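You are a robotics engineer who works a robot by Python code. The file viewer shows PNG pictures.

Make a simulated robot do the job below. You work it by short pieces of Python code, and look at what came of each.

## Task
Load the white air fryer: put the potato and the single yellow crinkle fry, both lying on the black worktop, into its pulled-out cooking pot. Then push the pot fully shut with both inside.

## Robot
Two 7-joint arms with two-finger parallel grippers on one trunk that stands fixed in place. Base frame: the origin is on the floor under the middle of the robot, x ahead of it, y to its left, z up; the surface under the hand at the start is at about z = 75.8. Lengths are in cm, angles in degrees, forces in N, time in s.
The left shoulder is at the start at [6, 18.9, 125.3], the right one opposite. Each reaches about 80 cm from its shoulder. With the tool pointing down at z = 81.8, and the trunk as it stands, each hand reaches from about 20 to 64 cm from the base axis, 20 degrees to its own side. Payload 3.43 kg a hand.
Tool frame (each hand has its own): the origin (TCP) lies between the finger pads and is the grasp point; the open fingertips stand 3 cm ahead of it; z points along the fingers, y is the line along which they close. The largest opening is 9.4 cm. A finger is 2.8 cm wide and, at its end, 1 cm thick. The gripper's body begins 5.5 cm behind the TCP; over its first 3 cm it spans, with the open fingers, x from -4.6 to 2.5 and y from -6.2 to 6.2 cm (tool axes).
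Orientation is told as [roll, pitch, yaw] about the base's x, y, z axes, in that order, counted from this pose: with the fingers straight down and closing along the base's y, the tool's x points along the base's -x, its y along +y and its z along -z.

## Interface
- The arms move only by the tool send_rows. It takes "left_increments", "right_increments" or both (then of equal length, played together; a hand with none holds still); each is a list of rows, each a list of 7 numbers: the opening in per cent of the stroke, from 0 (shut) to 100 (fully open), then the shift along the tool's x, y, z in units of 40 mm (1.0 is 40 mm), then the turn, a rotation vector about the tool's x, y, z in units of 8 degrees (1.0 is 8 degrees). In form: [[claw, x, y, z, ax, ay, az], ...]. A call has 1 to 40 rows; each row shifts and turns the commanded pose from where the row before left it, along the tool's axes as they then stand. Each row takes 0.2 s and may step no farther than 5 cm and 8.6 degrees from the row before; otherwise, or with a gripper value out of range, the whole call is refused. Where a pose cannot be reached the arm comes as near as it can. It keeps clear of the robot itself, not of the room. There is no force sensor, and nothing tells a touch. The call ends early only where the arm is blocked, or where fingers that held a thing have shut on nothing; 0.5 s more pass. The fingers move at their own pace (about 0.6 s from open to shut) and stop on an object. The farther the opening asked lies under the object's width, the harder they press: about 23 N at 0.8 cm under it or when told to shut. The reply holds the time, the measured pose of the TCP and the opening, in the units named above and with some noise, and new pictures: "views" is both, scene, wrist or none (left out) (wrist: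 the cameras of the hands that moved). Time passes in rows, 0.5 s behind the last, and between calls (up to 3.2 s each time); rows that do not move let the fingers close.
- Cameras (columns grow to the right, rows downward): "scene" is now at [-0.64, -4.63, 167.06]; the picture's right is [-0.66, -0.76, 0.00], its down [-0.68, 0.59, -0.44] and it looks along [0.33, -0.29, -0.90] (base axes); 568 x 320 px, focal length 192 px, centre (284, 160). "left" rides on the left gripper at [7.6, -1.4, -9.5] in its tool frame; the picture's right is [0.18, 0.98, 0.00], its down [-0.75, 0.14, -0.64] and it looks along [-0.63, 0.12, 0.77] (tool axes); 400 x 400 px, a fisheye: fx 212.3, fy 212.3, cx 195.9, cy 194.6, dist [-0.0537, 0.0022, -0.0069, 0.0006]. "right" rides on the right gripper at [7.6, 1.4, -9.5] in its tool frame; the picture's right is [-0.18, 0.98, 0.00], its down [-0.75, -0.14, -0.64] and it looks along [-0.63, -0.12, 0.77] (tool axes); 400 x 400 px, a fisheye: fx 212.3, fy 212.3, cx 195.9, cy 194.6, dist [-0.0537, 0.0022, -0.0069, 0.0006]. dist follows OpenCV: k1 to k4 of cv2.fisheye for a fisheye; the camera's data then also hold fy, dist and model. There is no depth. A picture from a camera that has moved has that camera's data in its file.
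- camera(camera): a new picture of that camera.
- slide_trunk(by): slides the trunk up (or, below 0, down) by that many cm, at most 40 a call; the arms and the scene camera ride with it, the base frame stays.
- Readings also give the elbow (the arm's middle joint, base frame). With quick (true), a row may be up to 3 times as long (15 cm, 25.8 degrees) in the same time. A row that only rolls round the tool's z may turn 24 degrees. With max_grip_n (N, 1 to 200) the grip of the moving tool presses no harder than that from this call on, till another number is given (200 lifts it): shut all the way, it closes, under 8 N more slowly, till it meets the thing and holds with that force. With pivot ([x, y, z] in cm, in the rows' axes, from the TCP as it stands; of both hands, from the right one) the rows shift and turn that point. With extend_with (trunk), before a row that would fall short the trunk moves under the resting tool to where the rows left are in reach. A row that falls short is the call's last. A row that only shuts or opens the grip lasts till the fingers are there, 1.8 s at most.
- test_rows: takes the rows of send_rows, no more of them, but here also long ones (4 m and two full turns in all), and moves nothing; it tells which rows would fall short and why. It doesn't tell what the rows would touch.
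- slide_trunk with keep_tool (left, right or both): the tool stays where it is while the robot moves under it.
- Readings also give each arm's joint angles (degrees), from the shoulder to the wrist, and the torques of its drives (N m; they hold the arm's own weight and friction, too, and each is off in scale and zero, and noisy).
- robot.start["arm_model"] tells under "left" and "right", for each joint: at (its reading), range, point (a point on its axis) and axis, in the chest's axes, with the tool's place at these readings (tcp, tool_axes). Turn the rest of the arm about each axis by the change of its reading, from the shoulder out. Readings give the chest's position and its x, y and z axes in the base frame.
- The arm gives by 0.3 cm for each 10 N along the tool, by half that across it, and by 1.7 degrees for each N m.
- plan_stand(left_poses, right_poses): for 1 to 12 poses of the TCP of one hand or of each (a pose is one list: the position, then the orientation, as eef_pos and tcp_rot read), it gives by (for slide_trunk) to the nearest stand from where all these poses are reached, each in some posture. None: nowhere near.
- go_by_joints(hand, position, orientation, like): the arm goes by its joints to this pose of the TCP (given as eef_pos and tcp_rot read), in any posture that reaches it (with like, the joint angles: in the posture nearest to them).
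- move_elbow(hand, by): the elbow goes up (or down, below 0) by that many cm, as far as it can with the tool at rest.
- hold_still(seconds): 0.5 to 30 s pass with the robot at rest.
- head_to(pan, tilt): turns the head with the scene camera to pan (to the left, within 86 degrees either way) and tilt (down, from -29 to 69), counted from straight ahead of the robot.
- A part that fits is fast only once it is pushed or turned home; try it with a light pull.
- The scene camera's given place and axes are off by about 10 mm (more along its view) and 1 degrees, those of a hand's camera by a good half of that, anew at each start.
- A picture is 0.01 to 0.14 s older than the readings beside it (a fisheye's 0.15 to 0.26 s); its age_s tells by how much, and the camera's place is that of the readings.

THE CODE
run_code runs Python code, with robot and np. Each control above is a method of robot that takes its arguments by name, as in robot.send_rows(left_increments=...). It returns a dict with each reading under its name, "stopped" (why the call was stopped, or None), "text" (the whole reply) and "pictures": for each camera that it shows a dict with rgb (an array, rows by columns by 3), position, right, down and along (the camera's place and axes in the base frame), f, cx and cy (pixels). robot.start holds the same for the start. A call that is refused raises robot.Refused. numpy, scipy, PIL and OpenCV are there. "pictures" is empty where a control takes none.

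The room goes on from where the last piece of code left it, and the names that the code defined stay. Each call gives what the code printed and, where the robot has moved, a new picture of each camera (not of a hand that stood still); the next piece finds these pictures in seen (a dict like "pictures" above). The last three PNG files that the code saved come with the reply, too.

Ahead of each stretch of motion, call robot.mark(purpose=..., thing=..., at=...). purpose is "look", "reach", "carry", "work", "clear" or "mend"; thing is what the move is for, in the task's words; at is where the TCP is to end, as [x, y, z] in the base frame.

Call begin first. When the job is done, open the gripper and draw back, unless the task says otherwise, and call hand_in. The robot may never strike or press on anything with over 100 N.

Request:
begin()

```text
The code runs in /workdir/runs/start0.
time: 0.0
left_eef_pos: [35.03, 0.95, 121.26]
left_tcp_rot: [0.1, 0.2, 0.0]
left_width: 9.38
left_joint angles: [-31.6, 12.0, 1.2, 113.9, 0.0, 52.9, 31.6]
left_joint torques: [-0.16, -9.59, -6.38, -4.62, -0.04, -0.05, 0.19]
left_elbow: [14.63, 13.49, 155.29]
right_eef_pos: [37.54, -31.51, 113.58]
right_tcp_rot: [0.0, 0.1, 0.0]
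right_width: 9.4
right_joint angles: [21.7, 5.2, 29.7, 103.8, 0.0, 41.4, -21.7]
right_joint torques: [-0.22, -9.72, -8.42, -3.56, -0.03, 0.18, -0.2]
right_elbow: [18.62, -23.86, 152.06]
trunk travel left (down, up): [-82.5, 16.5]
chest position: [0.18, -0.08, 125.2]
chest axes: [[1.0, 0.0002, -0.001], [-0.0002, 1.0, 0.0008], [0.001, -0.0008, 1.0]]
head pan, tilt: [-41.0, 64.0]
at 0 s; pictures: scene, right, left
```

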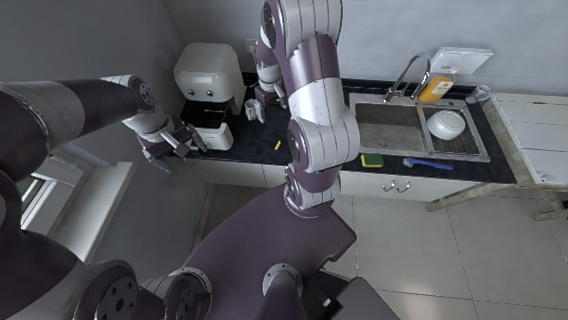

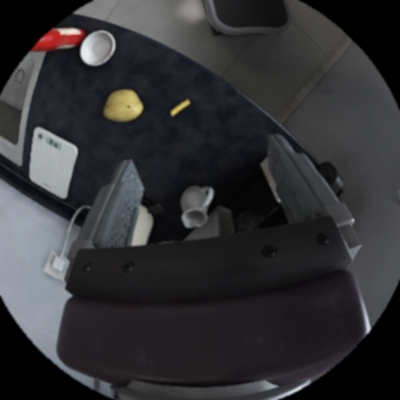

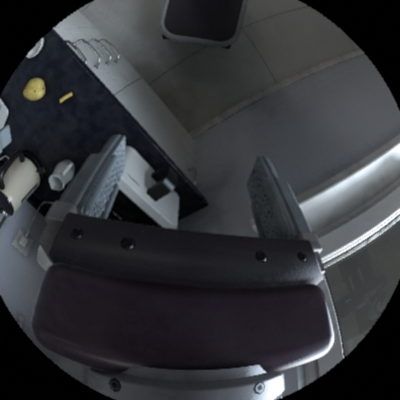

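```python
from PIL import Image
import cv2
s=robot.start
print(s.keys())
print(s['arm_model'])
for k,p in s['pictures'].items():
    print(k,{a:b for a,b in p.items() if a!='rgb'})
    im=Image.fromarray(p['rgb']); 
    im.resize((im.width*3,im.height*3),Image.LANCZOS).save(f'{k}.png')
```

```text
dict_keys(['stopped', 'text', 'time', 'left_eef_pos', 'left_tcp_rot', 'left_width', 'left_joint angles', 'left_joint torques', 'left_elbow', 'right_eef_pos', 'right_tcp_rot', 'right_width', 'right_joint angles', 'right_joint torques', 'right_elbow', 'trunk travel left (down, up)', 'chest position', 'chest axes', 'head pan, tilt', 'pictures', 'arm_model'])
{'left': {'at': [-31.62, 11.99, 1.17, 113.93, -0.01, 52.9, 31.63], 'range': [[-129.0, 129.0], [-18.0, 155.0], [-26.0, 95.0], [2.0, 147.0], [-164.0, 164.0], [-115.0, 55.0], [-172.0, 172.0]], 'point': [[5.88, 18.97, -9.97], [5.87, 18.98, 0.03], [8.66, 17.26, 15.57], [14.6, 13.61, 30.24], [22.26, 8.89, 27.8], [34.77, 1.19, 16.72], [34.78, 1.19, 9.72]], 'axis': [[-0.001, 0.0008, 1.0], [0.5242, 0.8516, -0.0001], [0.5242, 0.8516, -0.0001], [0.5242, 0.8516, -0.0001], [-0.6798, 0.4186, 0.6022], [0.5243, 0.8516, 0.0], [-0.0011, 0.0007, 1.0]], 'slides': [False, False, False, False, False, False, False], 'tcp': [34.79, 1.18, -3.78], 'tool_axes': [[-1.0, -0.0002, -0.0011], [-0.0002, 1.0, -0.0007], [0.0011, -0.0007, -1.0]]}, 'right': {'at': [21.68, 5.17, 29.67, 103.79, 0.0, 41.38, -21.69], 'range': [[-129.0, 129.0], [-18.0, 155.0], [-26.0, 95.0], [2.0, 147.0], [-164.0, 164.0], [-115.0, 55.0], [-172.0, 172.0]], 'point': [[5.88, -18.79, -9.94], [5.87, -18.79, 0.06], [7.18, -19.3, 15.87], [18.24, -23.7, 26.94], [25.98, -26.77, 22.75], [37.29, -31.28, 8.96], [37.3, -31.28, 1.96]], 'axis': [[0.001, -0.0008, -1.0], [0.3695, 0.9292, -0.0003], [0.3695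, 0.9292, -0.0003], [0.3695, 0.9292, -0.0003], [0.615, -0.2448, -0.7495], [0.3695, 0.9293, -0.0004], [0.001, -0.0008, -1.0]], 'slides': [False, False, False, False, False, False, False], 'tcp': [37.31, -31.29, -11.54], 'tool_axes': [[-1.0, -0.0002, -0.001], [-0.0002, 1.0, -0.0008], [0.001, -0.0008, -1.0]]}}
scene {'position': array([ -0.64,  -4.63, 167.06]), 'right': array([-6.556e-01, -7.551e-01,  1.000e-04]), 'down': array([-0.6789,  0.5894, -0.4379]), 'along': array([ 0.3306, -0.2872, -0.899 ]), 'f': 192.1, 'cx': 284.0, 'cy': 160.0, 'age_s': 0.056}
right {'position': array([ 29.86, -30.1 , 123.07]), 'right': array([1.831e-01, 9.831e-01, 1.000e-04]), 'down': array([ 0.7555, -0.1409,  0.6398]), 'along': array([ 0.629 , -0.1171, -0.7686]), 'f': 212.3, 'cx': 195.9, 'cy': 194.6, 'fy': 212.3, 'dist': array([-0.0537,  0.0022, -0.0069,  0.0006]), 'model': 'fisheye', 'age_s': 0.153}
left {'position': array([ 27.38,  -0.47, 130.76]), 'right': array([-0.1856,  0.9826,  0.0015]), 'down': array([0.7537, 0.1413, 0.6418]), 'along': array([ 0.6304,  0.1203, -0.7668]), 'f': 212.3, 'cx': 195.9, 'cy': 194.6, 'fy': 212.3, 'dist': array([-0.0537,  0.0022, -0.0069,  0.0006]), 'model': 'fisheye', 'age_s': 0.182}
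at 0 s; pictures: scene.png, right.png, left.png
```

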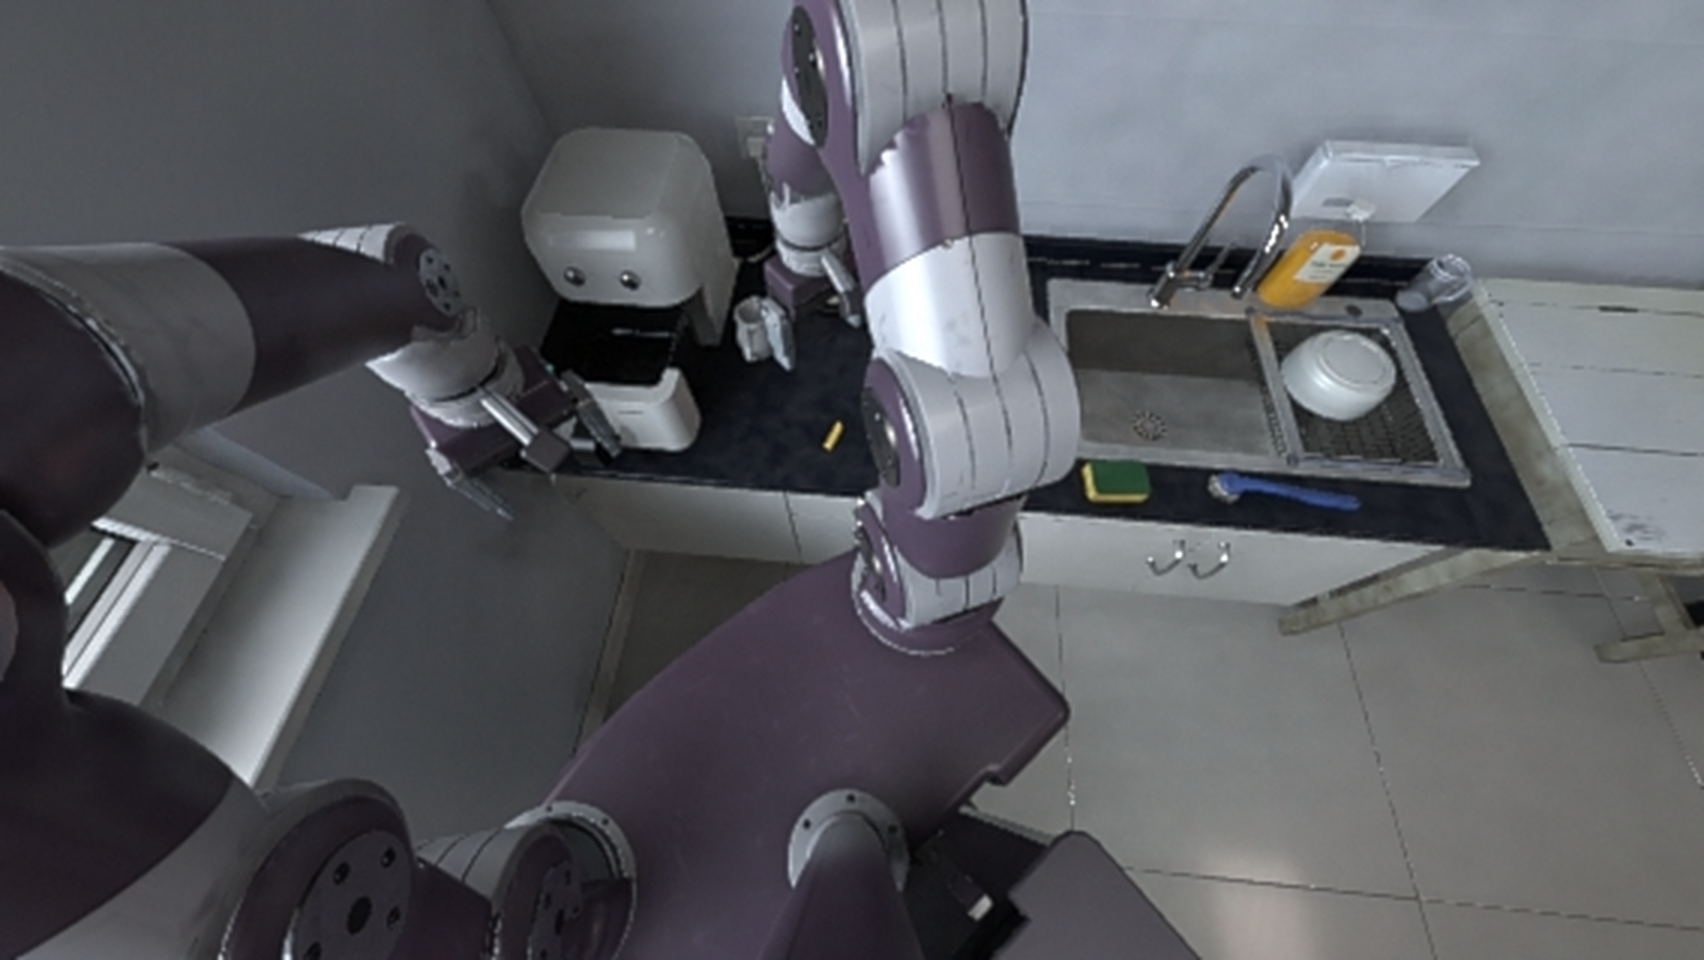

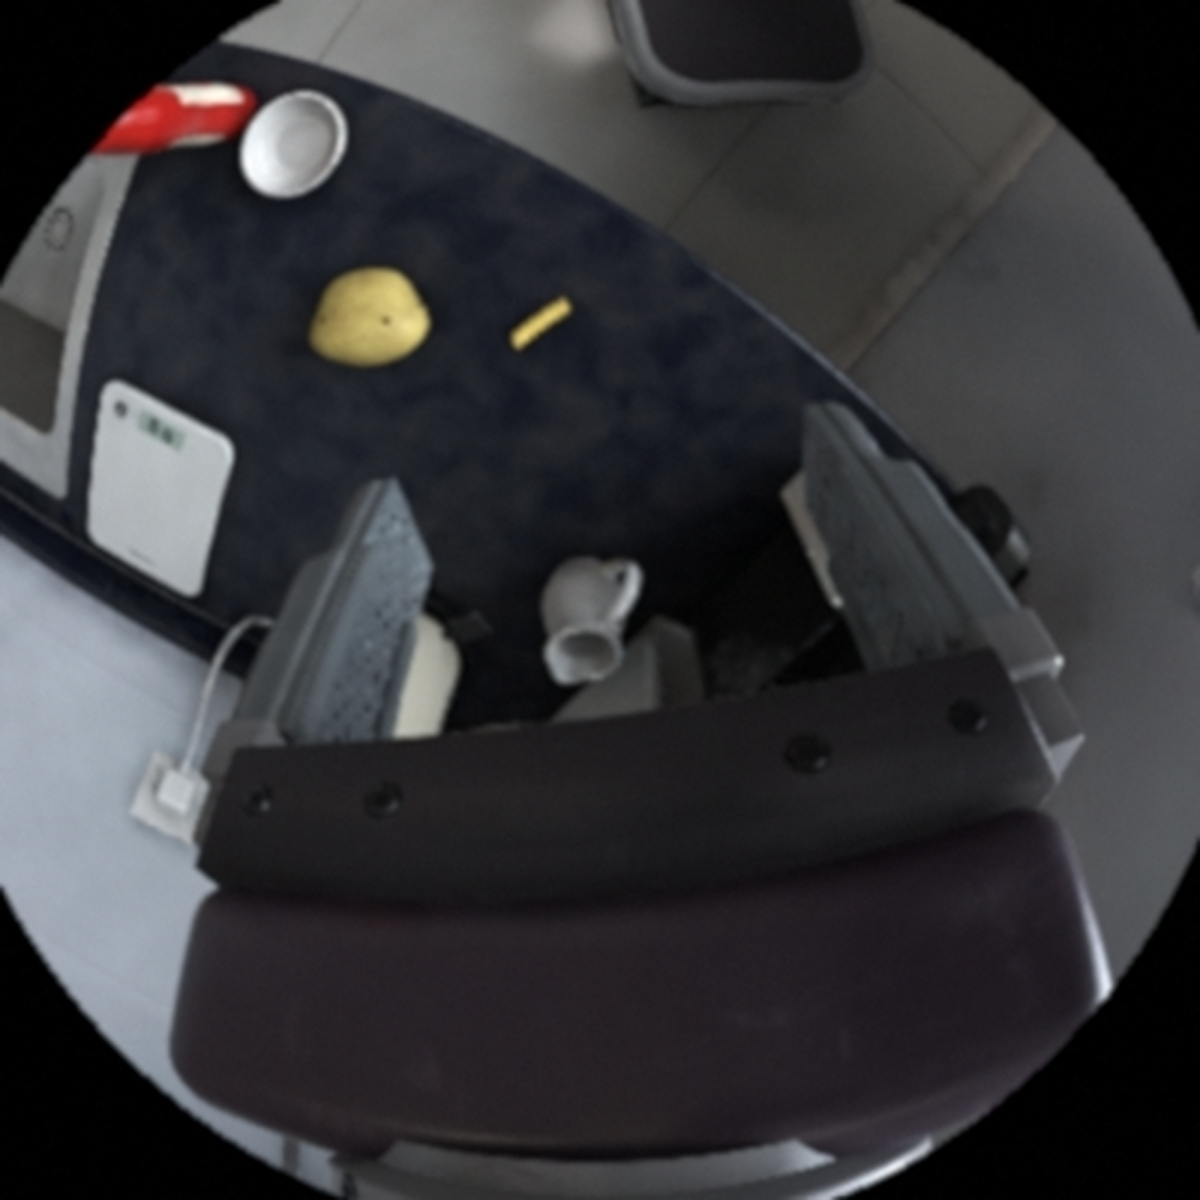

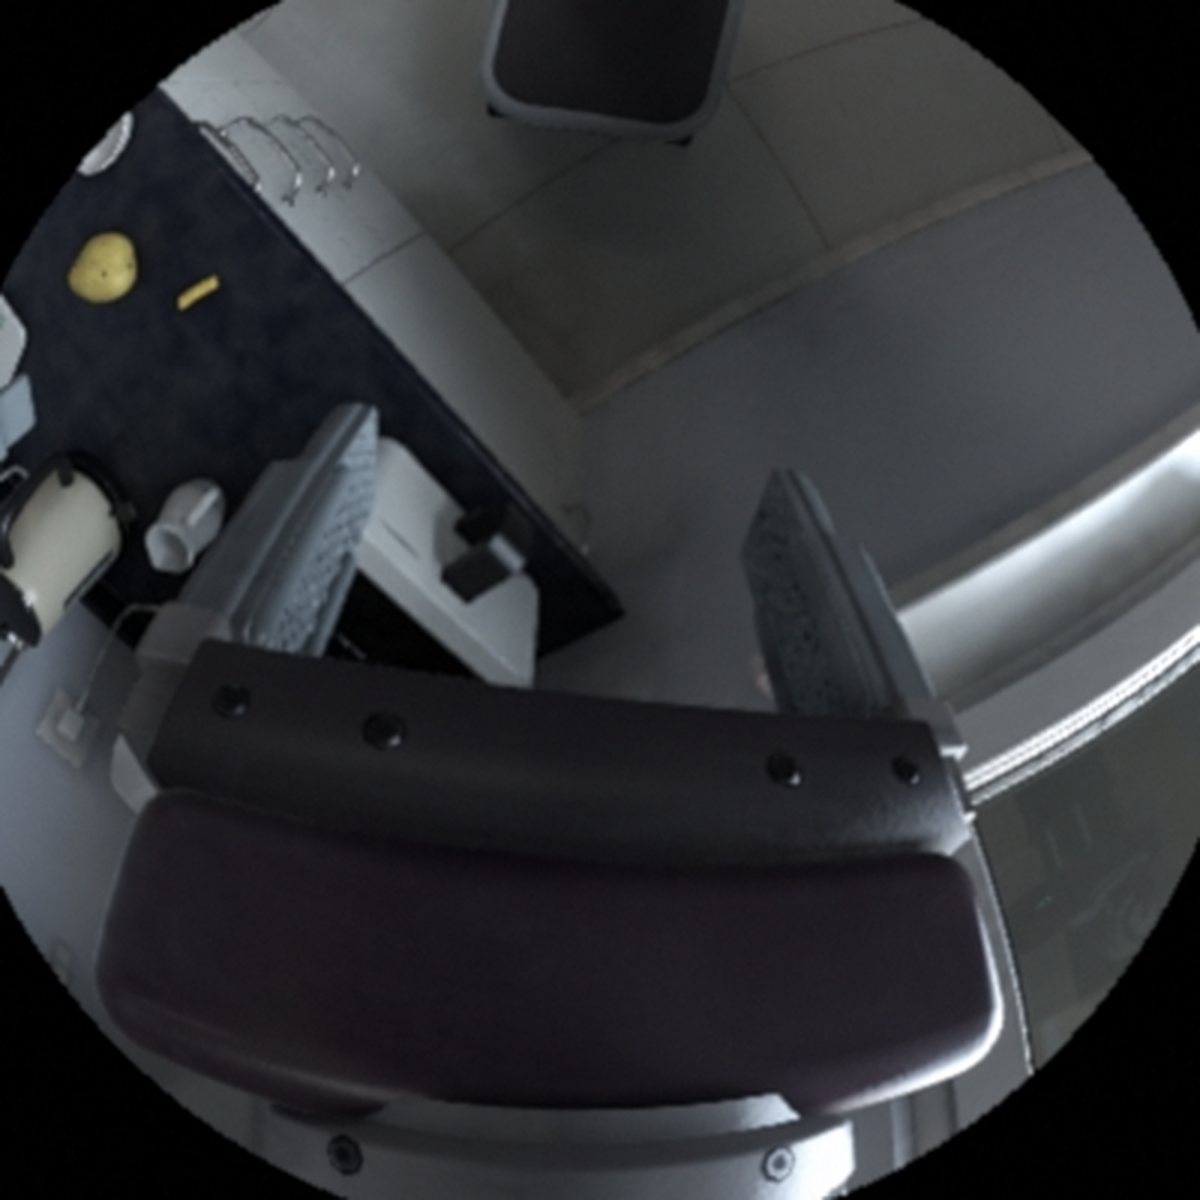

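```python
from scipy.spatial.transform import Rotation as Rot
np.set_printoptions(precision=2,suppress=True)
def ray(p,u,v):
    if p.get('model')=='fisheye':
        K=np.array([[p['f'],0,p['cx']],[0,p['fy'],p['cy']],[0,0,1.]])
        xd=(u-p['cx'])/p['f']; yd=(v-p['cy'])/p['fy']; td=np.hypot(xd,yd)
        k=p['dist']; t=td
        for _ in range(30):
            t=t-(t*(1+k[0]*t**2+k[1]*t**4+k[2]*t**6+k[3]*t**8)-td)/(1+3*k[0]*t**2+5*k[1]*t**4+7*k[2]*t**6+9*k[3]*t**8)
        c=np.array([np.sin(t)*xd/max(td,1e-9),np.sin(t)*yd/max(td,1e-9),np.cos(t)])
    else:
        c=np.array([(u-p['cx'])/p['f'],(v-p['cy'])/p['f'],1.])
    d=c[0]*np.array(p['right'])+c[1]*np.array(p['down'])+c[2]*np.array(p['along'])
    return np.array(p['position'],float),d/np.linalg.norm(d)
def proj(p,P):
    P=np.array(P,float)-p['position']
    c=np.array([P@p['right'],P@p['down'],P@p['along']])
    if p.get('model')=='fisheye':
        r=np.hypot(c[0],c[1]); t=np.arctan2(r,c[2]); k=p['dist']
        td=t*(1+k[0]*t**2+k[1]*t**4+k[2]*t**6+k[3]*t**8)
        return np.array([p['cx']+p['f']*td*c[0]/r,p['cy']+p['fy']*td*c[1]/r])
    return np.array([p['cx']+p['f']*c[0]/c[2],p['cy']+p['f']*c[1]/c[2]])
def onz(p,u,v,z):
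    o,d=ray(p,u,v); return o+d*(z-o[2])/d[2]
def tri(*obs):
    A=np.zeros((3,3));b=np.zeros(3);R=[]
    for p,u,v in obs:
        o,d=ray(p,u,v);M=np.eye(3)-np.outer(d,d);A+=M;b+=M@o;R.append((o,M))
    P=np.linalg.solve(A,b)
    return P,[round(float(np.linalg.norm(M@(P-o))),2) for o,M in R]
def crop(p,box,name,sc=8,gamma=1.0,grid=10,pts=()):
    a=p['rgb'][box[1]:box[3],box[0]:box[2]].astype(float)/255
    a=(a**gamma*255).astype(np.uint8)
    a=cv2.resize(a,None,fx=sc,fy=sc,interpolation=cv2.INTER_CUBIC).copy()
    if grid:
        for u in range((box[0]//grid+1)*grid,box[2],grid):
            x=int((u-box[0]+.5)*sc); cv2.line(a,(x,0),(x,10),(0,255,0),1); cv2.putText(a,str(u),(x-12,22),0,0.4,(0,255,0),1)
            for v in range((box[1]//grid+1)*grid,box[3],grid):
                cv2.circle(a,(x,int((v-box[1]+.5)*sc)),1,(0,255,0),-1)
        for v in range((box[1]//grid+1)*grid,box[3],grid):
            y=int((v-box[1]+.5)*sc); cv2.line(a,(0,y),(10,y),(0,255,0),1); cv2.putText(a,str(v),(12,y+4),0,0.4,(0,255,0),1)
    for P in pts:
        u,v=proj(p,P); cv2.circle(a,(int((u-box[0]+.5)*sc),int((v-box[1]+.5)*sc)),3,(255,0,0),-1)
    Image.fromarray(a).save(name)
P0=s['pictures'];S0,L0,R0=P0['scene'],P0['left'],P0['right']
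def q(x): return (x+.5)/3-.5
print('fry',tri((S0,q(832),q(436)),(R0,q(541),q(323)),(L0,q(198),q(292))))
print('fry RL',tri((R0,q(541),q(323)),(L0,q(198),q(292))))
print('fry e1',tri((S0,q(826),q(448)),(R0,q(568),q(303)),(L0,q(217),q(282))))
print('fry e2',tri((S0,q(838),q(423)),(R0,q(514),q(343)),(L0,q(180),q(303))))
print('potato',tri((R0,q(369),q(318)),(L0,q(103),q(268))))
for p,u,v in [(S0,q(832),q(436)),(R0,q(541),q(323)),(L0,q(198),q(292))]: print(onz(p,u,v,76.4))
crop(S0,(160,30,290,170),'a.png',8,0.6)
crop(L0,(90,120,220,240),'b.png',8,0.6)
crop(R0,(90,70,210,140),'c.png',8,0.8)
```

```text
fry (array([ 42.23, -36.3 ,  76.58]), [0.39, 0.27, 0.18])
fry RL (array([ 42.23, -35.97,  77.  ]), [0.06, 0.06])
fry e1 (array([ 41.19, -34.01,  76.31]), [0.39, 0.25, 0.3])
fry e2 (array([ 43.34, -38.65,  76.85]), [0.46, 0.32, 0.16])
potato (array([ 38.02, -47.88,  79.21]), [0.04, 0.04])
[ 42.08 -36.68  76.4 ]
[ 42.32 -36.05  76.4 ]
[ 42.46 -36.38  76.4 ]
at 0 s; pictures: a.png, b.png, c.png
```

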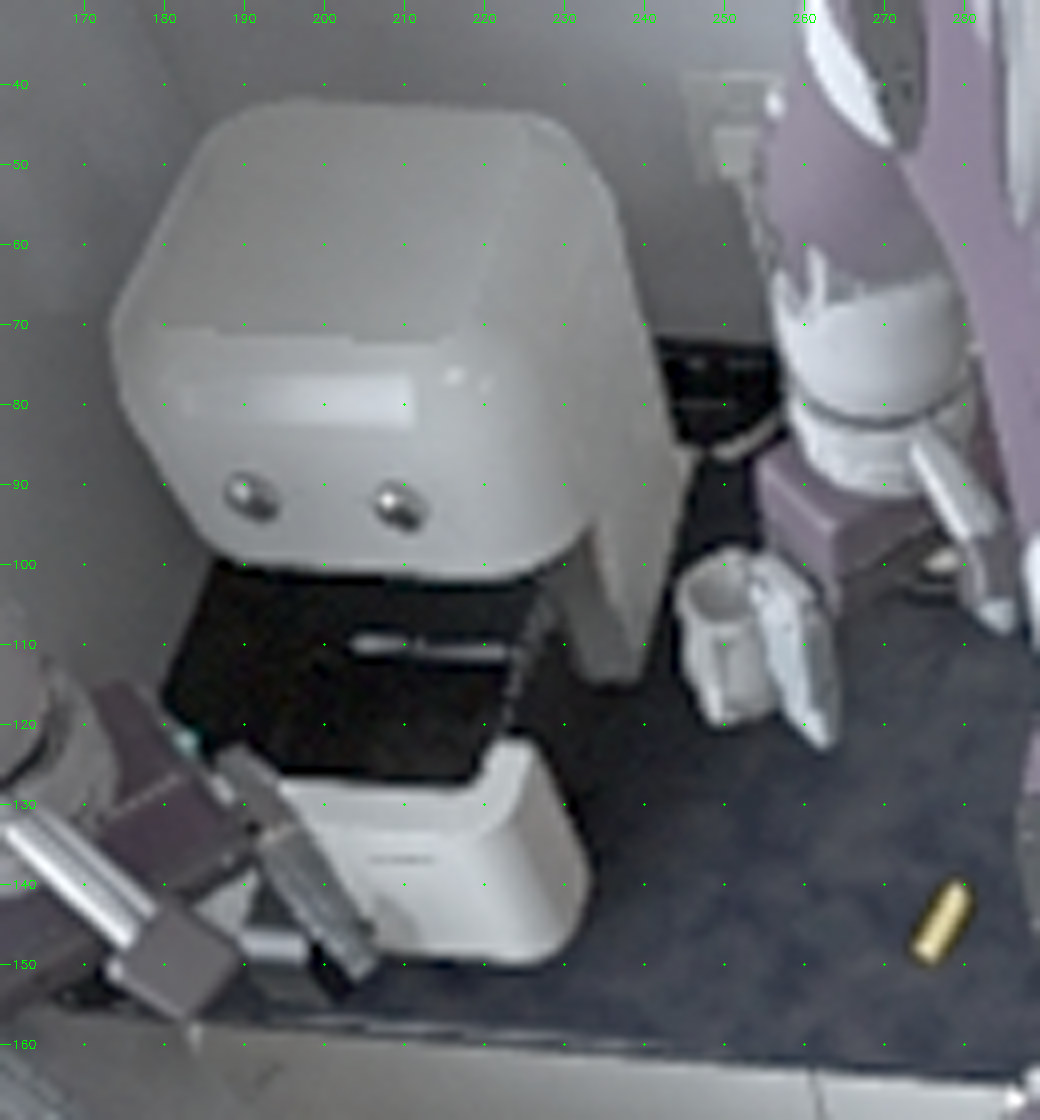

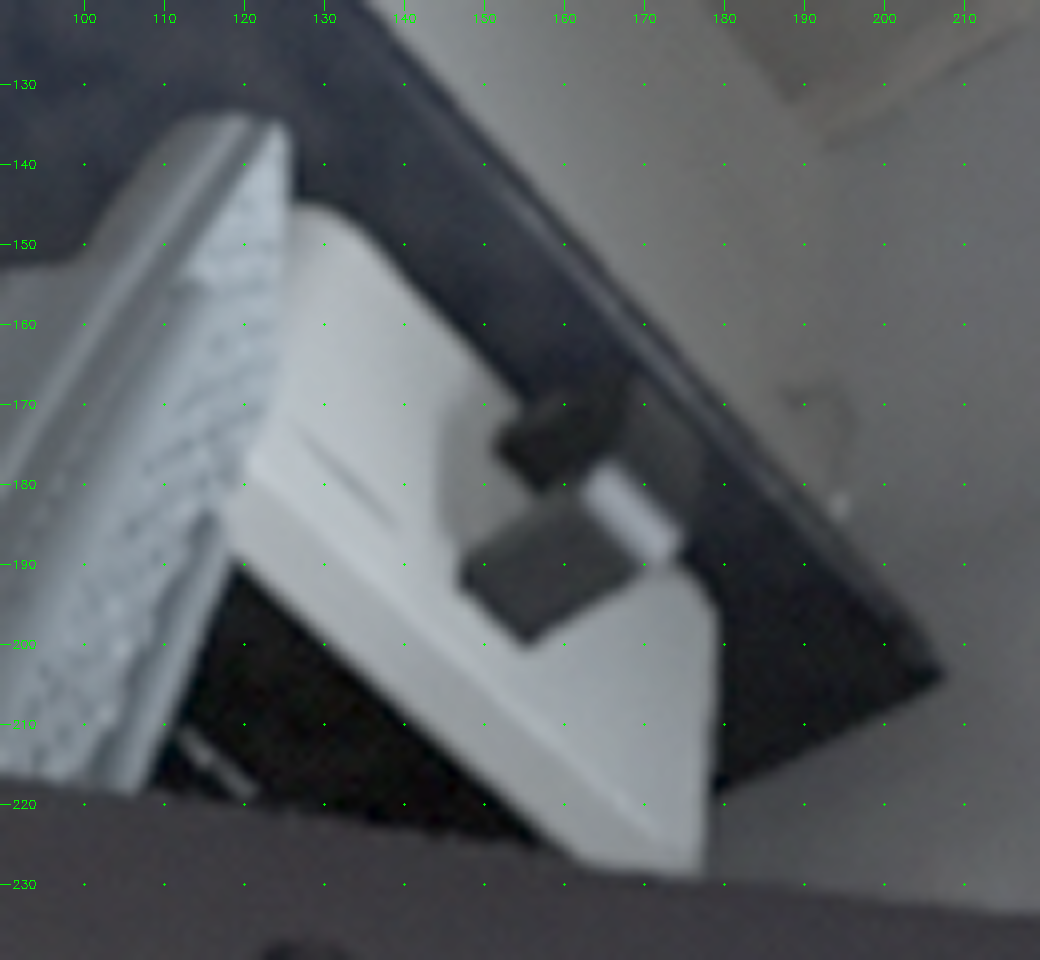

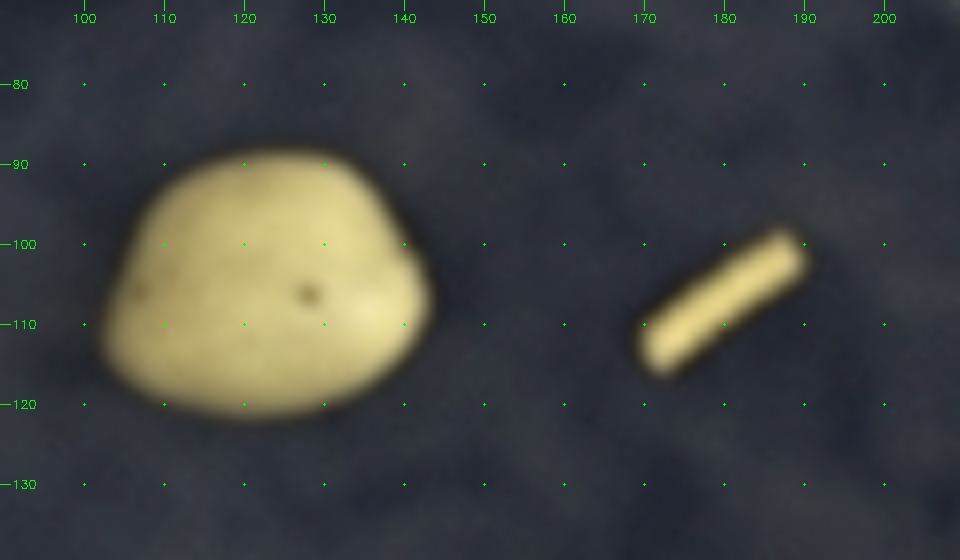

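```python
for uv in [(184,157.5),(285,164.5),(516,183)]: print('edge',onz(S0,*uv,75.8))
for uv in [(136,121),(207.5,204),(179,219),(54,30)]: print('edgeL',onz(L0,*uv,75.8))
print('logo',tri((S0,209.5,137),(L0,132.5,179)))
print('handle hl',tri((S0,193.5,147.5),(L0,168.3,183.5),(R0,q(1013),q(548))))
print('handle root left', tri((S0,192.5,138.5),(L0,155.3,200.3)))
print('highlight in pot', tri((S0,212,110),(L0,116.5,214.5)))
for z in (88,90,92,94):
    print(z,'S',[onz(S0,*uv,z)[:2] for uv in [(195,127),(219,128),(222,122),(226,122.5),(180,116.5),(186.5,100),(227.5,102)]])
    print(z,'L',[onz(L0,*uv,z)[:2] for uv in [(118,189),(158,225),(177,229)]])
print('body corner',onz(S0,239,114.5,75.8),onz(S0,233,114.5,75.8),onz(S0,246.5,86.5,75.8))
print('pot bottom',onz(S0,208,148.5,77),onz(S0,225,150,77),onz(S0,233.5,139,77),onz(L0,136,149.5,77),onz(L0,154,169,77),onz(L0,179,196,77))
print('jug',tri((S0,249.5,103),(R0,q(582),q(655)),(L0,q(168),q(548))))
# potato outline
def outline(p,box,z):
    a=p['rgb'].astype(int); m=((a[...,0]-a[...,2])>22)&(a[...,1]>70)
    M=np.zeros(m.shape,np.uint8); M[box[1]:box[3],box[0]:box[2]]=m[box[1]:box[3],box[0]:box[2]]
    cs,_=cv2.findContours(M,cv2.RETR_EXTERNAL,cv2.CHAIN_APPROX_NONE)
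    c=max(cs,key=cv2.contourArea)[:,0]
    return np.array([onz(p,u,v,z) for u,v in c])
for p,b in [(R0,(95,80,150,130)),(L0,(15,70,52,105))]:
    o=outline(p,b,78.8)
    print(cv2.minAreaRect(o[:,:2].astype(np.float32)))
    print([(a,round(float(np.ptp(o[:,:2]@[np.cos(np.radians(a)),np.sin(np.radians(a))])),1)) for a in range(0,180,15)])
o=outline(R0,(160,90,200,125),76.4);print(cv2.minAreaRect(o[:,:2].astype(np.float32)))
def ortho(p,z,x0,x1,y0,y1,res=0.1,gamma=.7):
    xs=np.arange(x1,x0,-res); ys=np.arange(y1,y0,-res)
    X,Y=np.meshgrid(xs,ys,indexing='ij'); P=np.stack([X,Y,np.full_like(X,z)],-1)-p['position']
    c=np.stack([P@p['right'],P@p['down'],P@p['along']],-1)
    if p.get('model')=='fisheye':
        r=np.hypot(c[...,0],c[...,1]); t=np.arctan2(r,c[...,2]); k=p['dist']
        td=t*(1+k[0]*t**2+k[1]*t**4+k[2]*t**6+k[3]*t**8)
        U=p['cx']+p['f']*td*c[...,0]/r; V=p['cy']+p['fy']*td*c[...,1]/r
    else:
        U=p['cx']+p['f']*c[...,0]/c[...,2]; V=p['cy']+p['f']*c[...,1]/c[...,2]
    a=cv2.remap(p['rgb'],U.astype(np.float32),V.astype(np.float32),cv2.INTER_CUBIC)
    a=((a/255.)**gamma*255).astype(np.uint8).copy()
    for x in range(int(np.ceil(x0/5))*5,int(x1),5):
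        r_=int((x1-x)/res); cv2.putText(a,str(x),(2,r_+4),0,.4,(0,255,0),1)
        for y in range(int(np.ceil(y0/5))*5,int(y1),5):
            cv2.circle(a,(int((y1-y)/res),r_),1,(0,255,0),-1)
    for y in range(int(np.ceil(y0/5))*5,int(y1),5): cv2.putText(a,str(y),(int((y1-y)/res)-10,12),0,.4,(0,255,0),1)
    return a
Image.fromarray(ortho(R0,77,10,90,-80,10)).save('a.png')
Image.fromarray(ortho(S0,91,30,100,-50,20,gamma=.5)).save('b.png')
Image.fromarray(ortho(L0,91,30,100,-50,20,gamma=.5)).save('c.png')
```

```text
edge [68.9  5.4 75.8]
edge [ 30.6  -32.46  75.8 ]
edge [ -52.68 -112.89   75.8 ]
edgeL [ 49.36 -13.22  75.8 ]
edgeL [76.04 12.96 75.8 ]
edgeL [85.51  4.12 75.8 ]
edgeL [ 19.03 -43.81  75.8 ]
logo (array([ 60.24, -10.57,  88.95]), [0.45, 0.45])
handle hl (array([59.55, -1.62, 89.67]), [0.57, 0.59, 0.04])
handle root left (array([63.72, -4.02, 91.03]), [0.06, 0.06])
highlight in pot (array([ 96.75, -24.18,  66.88]), [1.16, 1.16])
88 S [array([71.43, -8.34]), array([ 63.05, -17.06]), array([ 65.19, -20.21]), array([ 63.6 , -21.57]), array([82.31, -5.8 ]), array([ 90.15, -13.76]), array([ 74.46, -29.69])]
88 L [array([ 64.48, -14.87]), array([76.56, -2.89]), array([77.21,  3.08])]
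90 S [array([69.61, -8.24]), array([ 61.44, -16.75]), array([ 63.53, -19.81]), array([ 61.98, -21.14]), array([80.21, -5.77]), array([ 87.86, -13.53]), array([ 72.56, -29.06])]
90 L [array([ 62.75, -14.2 ]), array([74.26, -2.78]), array([74.88,  2.91])]
92 S [array([67.78, -8.15]), array([ 59.83, -16.43]), array([ 61.86, -19.42]), array([ 60.35, -20.71]), array([78.11, -5.74]), array([ 85.56, -13.3 ]), array([ 70.66, -28.42])]
92 L [array([ 61.01, -13.52]), array([71.96, -2.66]), array([72.55,  2.74])]
94 S [array([65.96, -8.05]), array([ 58.22, -16.12]), array([ 60.2 , -19.03]), array([ 58.73, -20.28]), array([76.02, -5.71]), array([ 83.26, -13.07]), array([ 68.76, -27.79])]
94 L [array([ 59.27, -12.85]), array([69.66, -2.55]), array([70.22,  2.58])]
body corner [ 73.37 -33.31  75.8 ] [ 75.72 -30.6   75.8 ] [ 88.98 -50.21  75.8 ]
pot bottom [64.43 -7.08 77.  ] [ 57.67 -13.47  77.  ] [ 60.43 -20.83  77.  ] [ 57.91 -12.44  77.  ] [63.91 -6.52 77.  ] [73.21  2.55 77.  ]
jug (array([ 67.27, -38.07,  86.39]), [0.74, 0.44, 0.33])
((37.9794921875, -47.99797821044922), (9.453767776489258, 7.77181339263916), 71.81501770019531)
[(0, 7.7), (15, 8.0), (30, 8.4), (45, 8.5), (60, 9.1), (75, 9.5), (90, 9.6), (105, 9.3), (120, 9.1), (135, 8.7), (150, 8.1), (165, 7.8)]
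((38.145362854003906, -48.83062744140625), (10.549028396606445, 7.541965961456299), 88.60608673095703)
[(0, 7.5), (15, 7.8), (30, 8.2), (45, 8.9), (60, 10.0), (75, 10.6), (90, 10.6), (105, 10.9), (120, 10.4), (135, 9.6), (150, 8.6), (165, 7.9)]
((42.23902130126953, -36.15299987792969), (1.5312654972076416, 5.475823879241943), 25.925434112548828)
at 0 s; pictures: a.png, b.png, c.png
```

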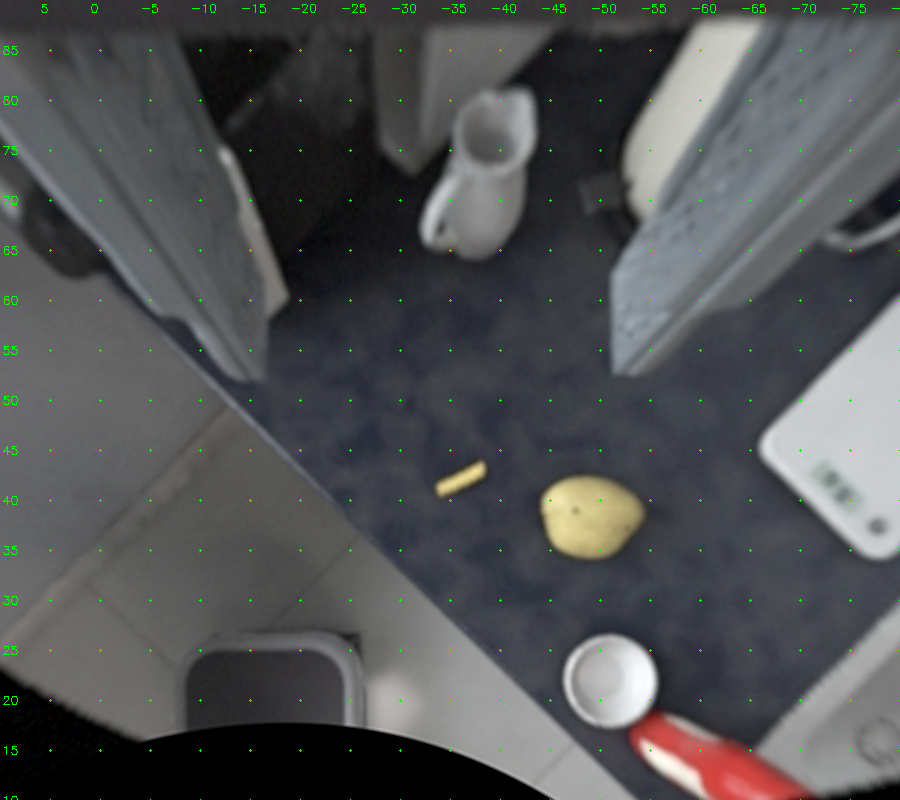

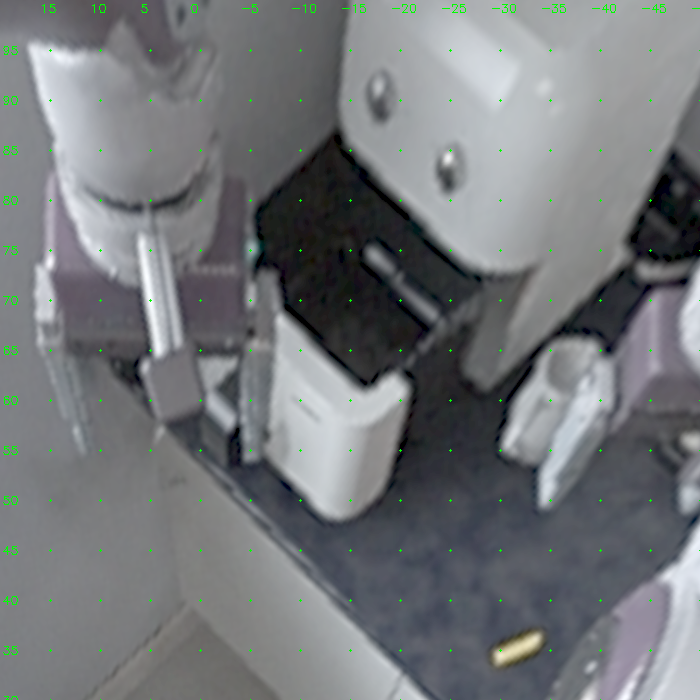

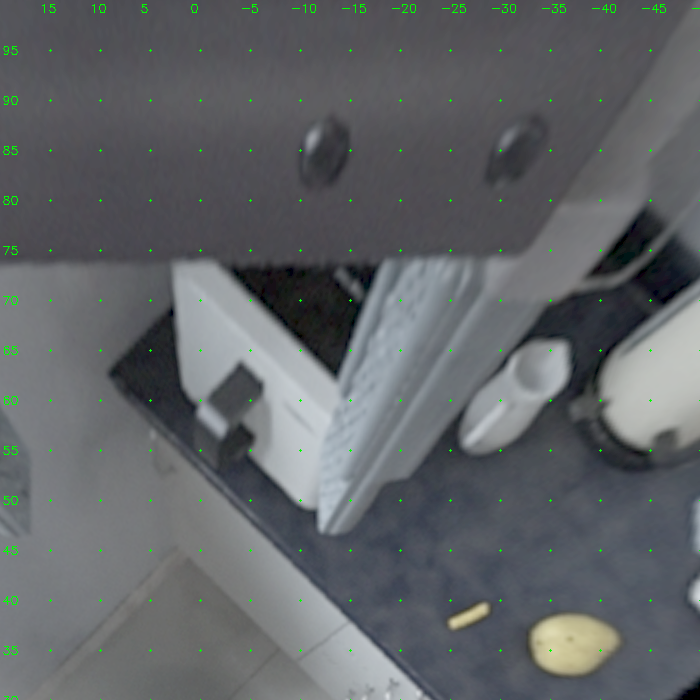

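```python
def avg(cam,n=10):
    ps=[robot.camera(camera=cam)['pictures'][cam] for _ in range(n)]
    p=dict(ps[-1]); p['rgbf']=np.mean([x['rgb'].astype(float) for x in ps],0); p['rgb']=p['rgbf'].astype(np.float32)
    for k in ('position','right','down','along'): p[k]=np.mean([x[k] for x in ps],0)
    return p
S1=avg('scene');L1=avg('left');R1=avg('right')
crop(S1,(170,85,250,160),'a.png',13,0.4)
crop(R1,(200,130,360,250),'b.png',7,0.4)
R_base=np.diag([-1.,1,-1])
def Rof(rpy): return Rot.from_euler('xyz',rpy,degrees=True).as_matrix()@R_base
def rpyof(R): return Rot.from_matrix(R@R_base.T).as_euler('xyz',degrees=True)
pl=np.array(s['left_eef_pos']);Rl=Rof(s['left_tcp_rot'])
pts=[pl+Rl@np.array([x,y,z]) for x in(-4.6,2.5) for y in(-6.2,6.2) for z in (-5.5,-8.5)]+[pl+Rl@np.array(t) for t in ([7.6,-1.4,-9.5],[0,4.7,3],[0,-4.7,3],[0,0,-20.5])]
crop(S1,(105,70,215,180),'c.png',9,0.6,pts=pts)
```

```text
at 0 s; pictures: a.png, b.png, c.png
```

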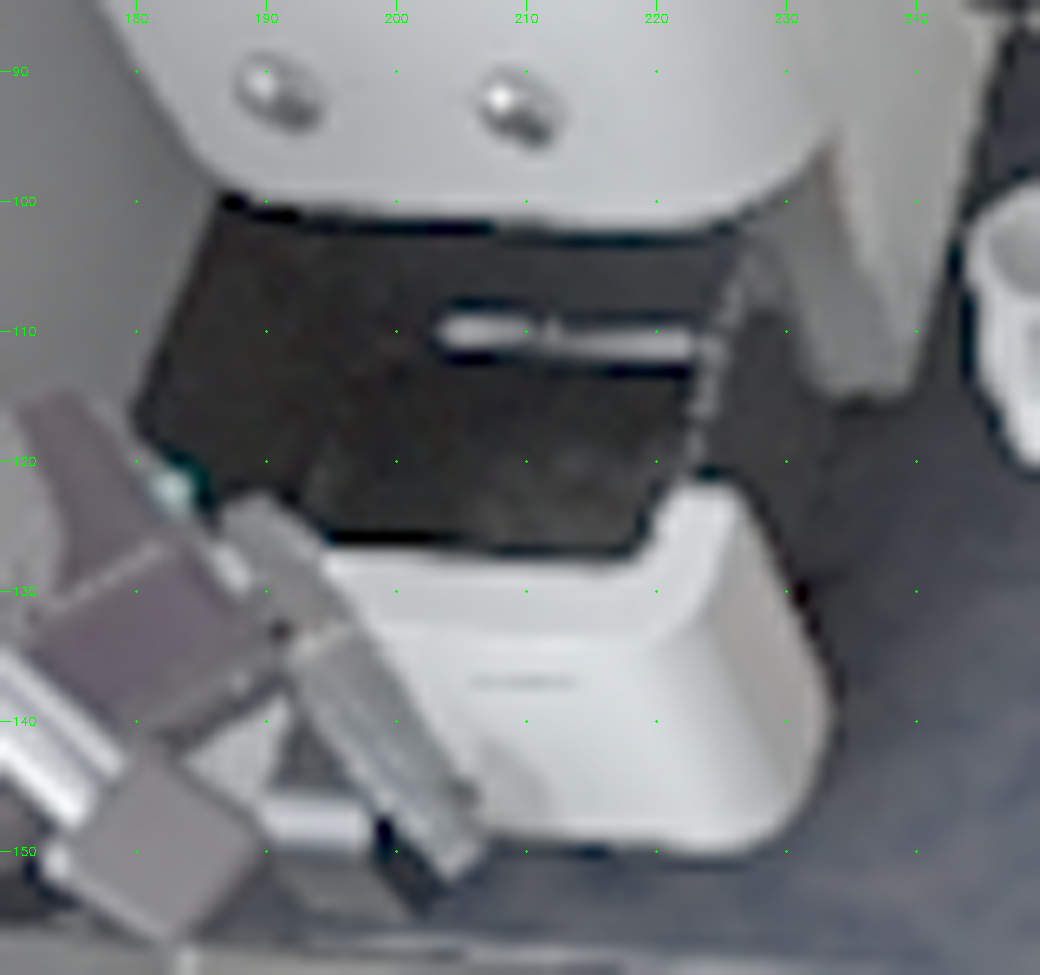

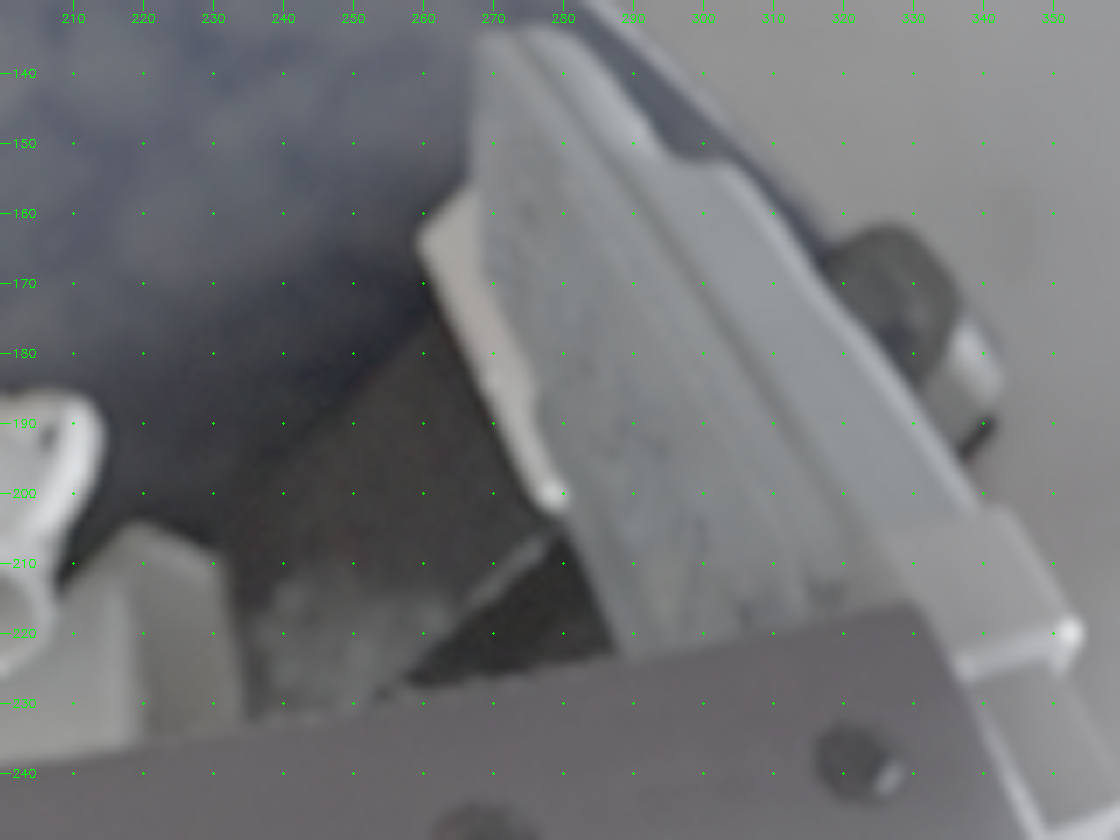

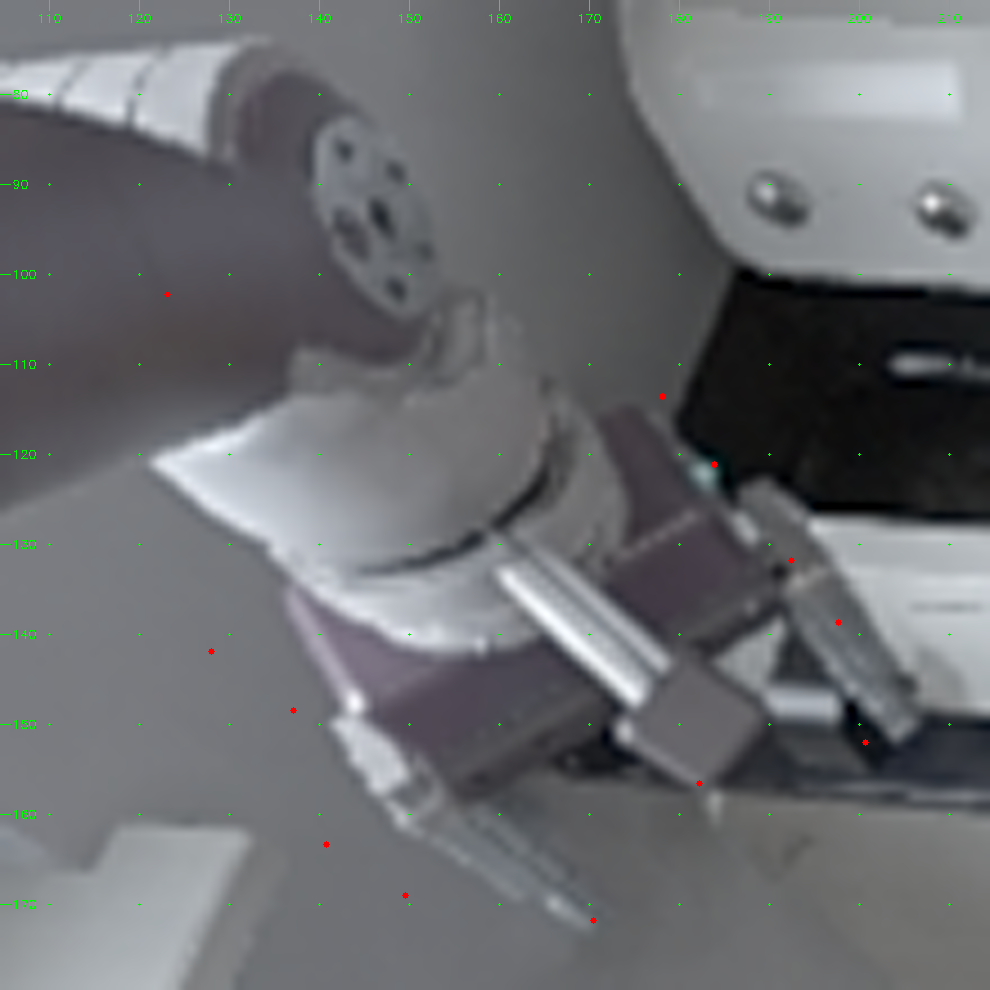

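```python
ang=np.radians(-45.5)
U=np.array([np.cos(ang),np.sin(ang),0]);W=np.array([-np.sin(ang),np.cos(ang),0]);Z=np.array([0,0,1.])
F=np.array([U,W,Z])
def f_(P): return F@np.array(P)
def b_(u,w,z): return F.T@np.array([u,w,z],float)
def onplane(p,u,v,n,d0):
    o,d=ray(p,u,v); return o+d*(d0-o@n)/(d@n)
for n,ob in dict(top=[(S1,225.8,122.3),(R1,277.5,201)],bot=[(S1,233.3,139),(R1,259.5,164)],bodyc=[(S1,239.5,114.3),(R1,219,204.3)],bodyc2=[(S1,232.7,114.3),(R1,231,209.5)],
   hroot=[(S1,191.7,138.5),(L1,155.3,200.3)],hl=[(S1,193.8,147.6),(L1,168.3,183.5),(R1,338.3,181)],logo=[(S1,209.8,137),(L1,132.5,179)]).items():
    P,e=tri(*ob);print(n,P,f_(P),e)
for z in (91.5,92.5,93.5):
    print(z,'S',[f_(onz(S1,*uv,z))[:2] for uv in [(195,127),(218.5,128),(200,133),(218,134),(223,120),(226.5,104),(180,116.5),(186.5,100),(192,100.3),(220,102)]])
    print(z,'L',[f_(onz(L1,*uv,z))[:2] for uv in [(118,189),(158,225),(122,179),(170,222)]])
    print(z,'R',[f_(onz(R1,*uv,z))[:2] for uv in [(278,207),(257,225)]])
for z in (77,78,79,80,81,82): print(z,f_(onz(S1,212,110.7,z)),f_(onz(S1,193,122,z)),f_(onz(S1,197,113,z)),f_(onz(L1,116.5,214.5,z)))
for uv in [(190,91),(209,93),(190,71),(213,72)]: print(f_(onplane(S1,*uv,U,68)))
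print('cams',f_(S1['position']),f_(L1['position']),f_(R1['position']))
```

```text
top [ 57.12 -19.81  95.59] [54.16 26.86 95.59] [0.38, 0.38]
bot [ 57.36 -19.93  81.58] [54.41 26.94 81.58] [0.03, 0.03]
bodyc [ 66.67 -31.02  83.61] [68.86 25.81 83.61] [0.24, 0.24]
bodyc2 [ 68.87 -28.14  83.87] [68.34 29.4  83.87] [0.25, 0.25]
hroot [62.52 -3.83 92.53] [46.55 41.91 92.53] [0.09, 0.09]
hl [59.1  -1.65 90.03] [42.6  41.   90.03] [0.63, 0.51, 0.14]
logo [ 60.8  -10.74  88.18] [50.27 35.83 88.18] [0.42, 0.42]
91.5 S [array([53.66, 42.94]), array([53.98, 31.63]), array([50.49, 39.64]), array([50.61, 31.09]), array([58.79, 30.52]), array([68.89, 30.94]), array([59.22, 52.06]), array([69.9 , 52.07]), array([69.92, 49.18]), array([69.94, 34.54])]
91.5 L [array([52.83, 34.23]), array([52.76, 49.85]), array([49.67, 32.7 ]), array([49.1 , 50.72])]
91.5 R [array([56.6 , 31.88]), array([63.34, 32.  ])]
92.5 S [array([52.98, 42.33]), array([53.3 , 31.16]), array([49.86, 39.07]), array([49.97, 30.62]), array([58.05, 30.06]), array([68.02, 30.48]), array([58.47, 51.32]), array([69.01, 51.33]), array([69.04, 48.48]), array([69.05, 34.03])]
92.5 L [array([51.98, 33.85]), array([51.92, 49.07]), array([48.91, 32.36]), array([48.34, 49.91])]
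92.5 R [array([56.15, 30.87]), array([62.68, 31.  ])]
93.5 S [array([52.31, 41.71]), array([52.62, 30.69]), array([49.23, 38.49]), array([49.34, 30.16]), array([57.31, 29.61]), array([67.14, 30.02]), array([57.73, 50.58]), array([68.12, 50.6 ]), array([68.15, 47.78]), array([68.16, 33.53])]
93.5 L [array([51.14, 33.46]), array([51.07, 48.29]), array([48.14, 32.01]), array([47.59, 49.11])]
93.5 R [array([55.7 , 29.87]), array([62.02, 29.99])]
77 [75.77 45.11 77.  ] [66.75 54.03 77.  ] [73.37 53.54 77.  ] [75.21 47.96 77.  ]
78 [74.96 44.57 78.  ] [66.04 53.39 78.  ] [72.58 52.91 78.  ] [74.18 47.42 78.  ]
79 [74.15 44.03 79.  ] [65.33 52.75 79.  ] [71.8  52.27 79.  ] [73.14 46.89 79.  ]
80 [73.34 43.49 80.  ] [64.62 52.11 80.  ] [71.02 51.64 80.  ] [72.11 46.35 80.  ]
81 [72.54 42.94 81.  ] [63.91 51.47 81.  ] [70.24 51.   81.  ] [71.07 45.82 81.  ]
82 [71.73 42.4  82.  ] [63.2  50.82 82.  ] [69.45 50.37 82.  ] [70.03 45.28 82.  ]
[68.   45.88 99.93]
[68.   36.98 99.37]
[ 68.    40.78 111.28]
[ 68.    30.99 111.43]
cams [  2.85  -3.7  167.06] [ 19.53  19.2  130.76] [ 42.4    0.2  123.07]
at 0 s; pictures: none, as the robot has not moved
```

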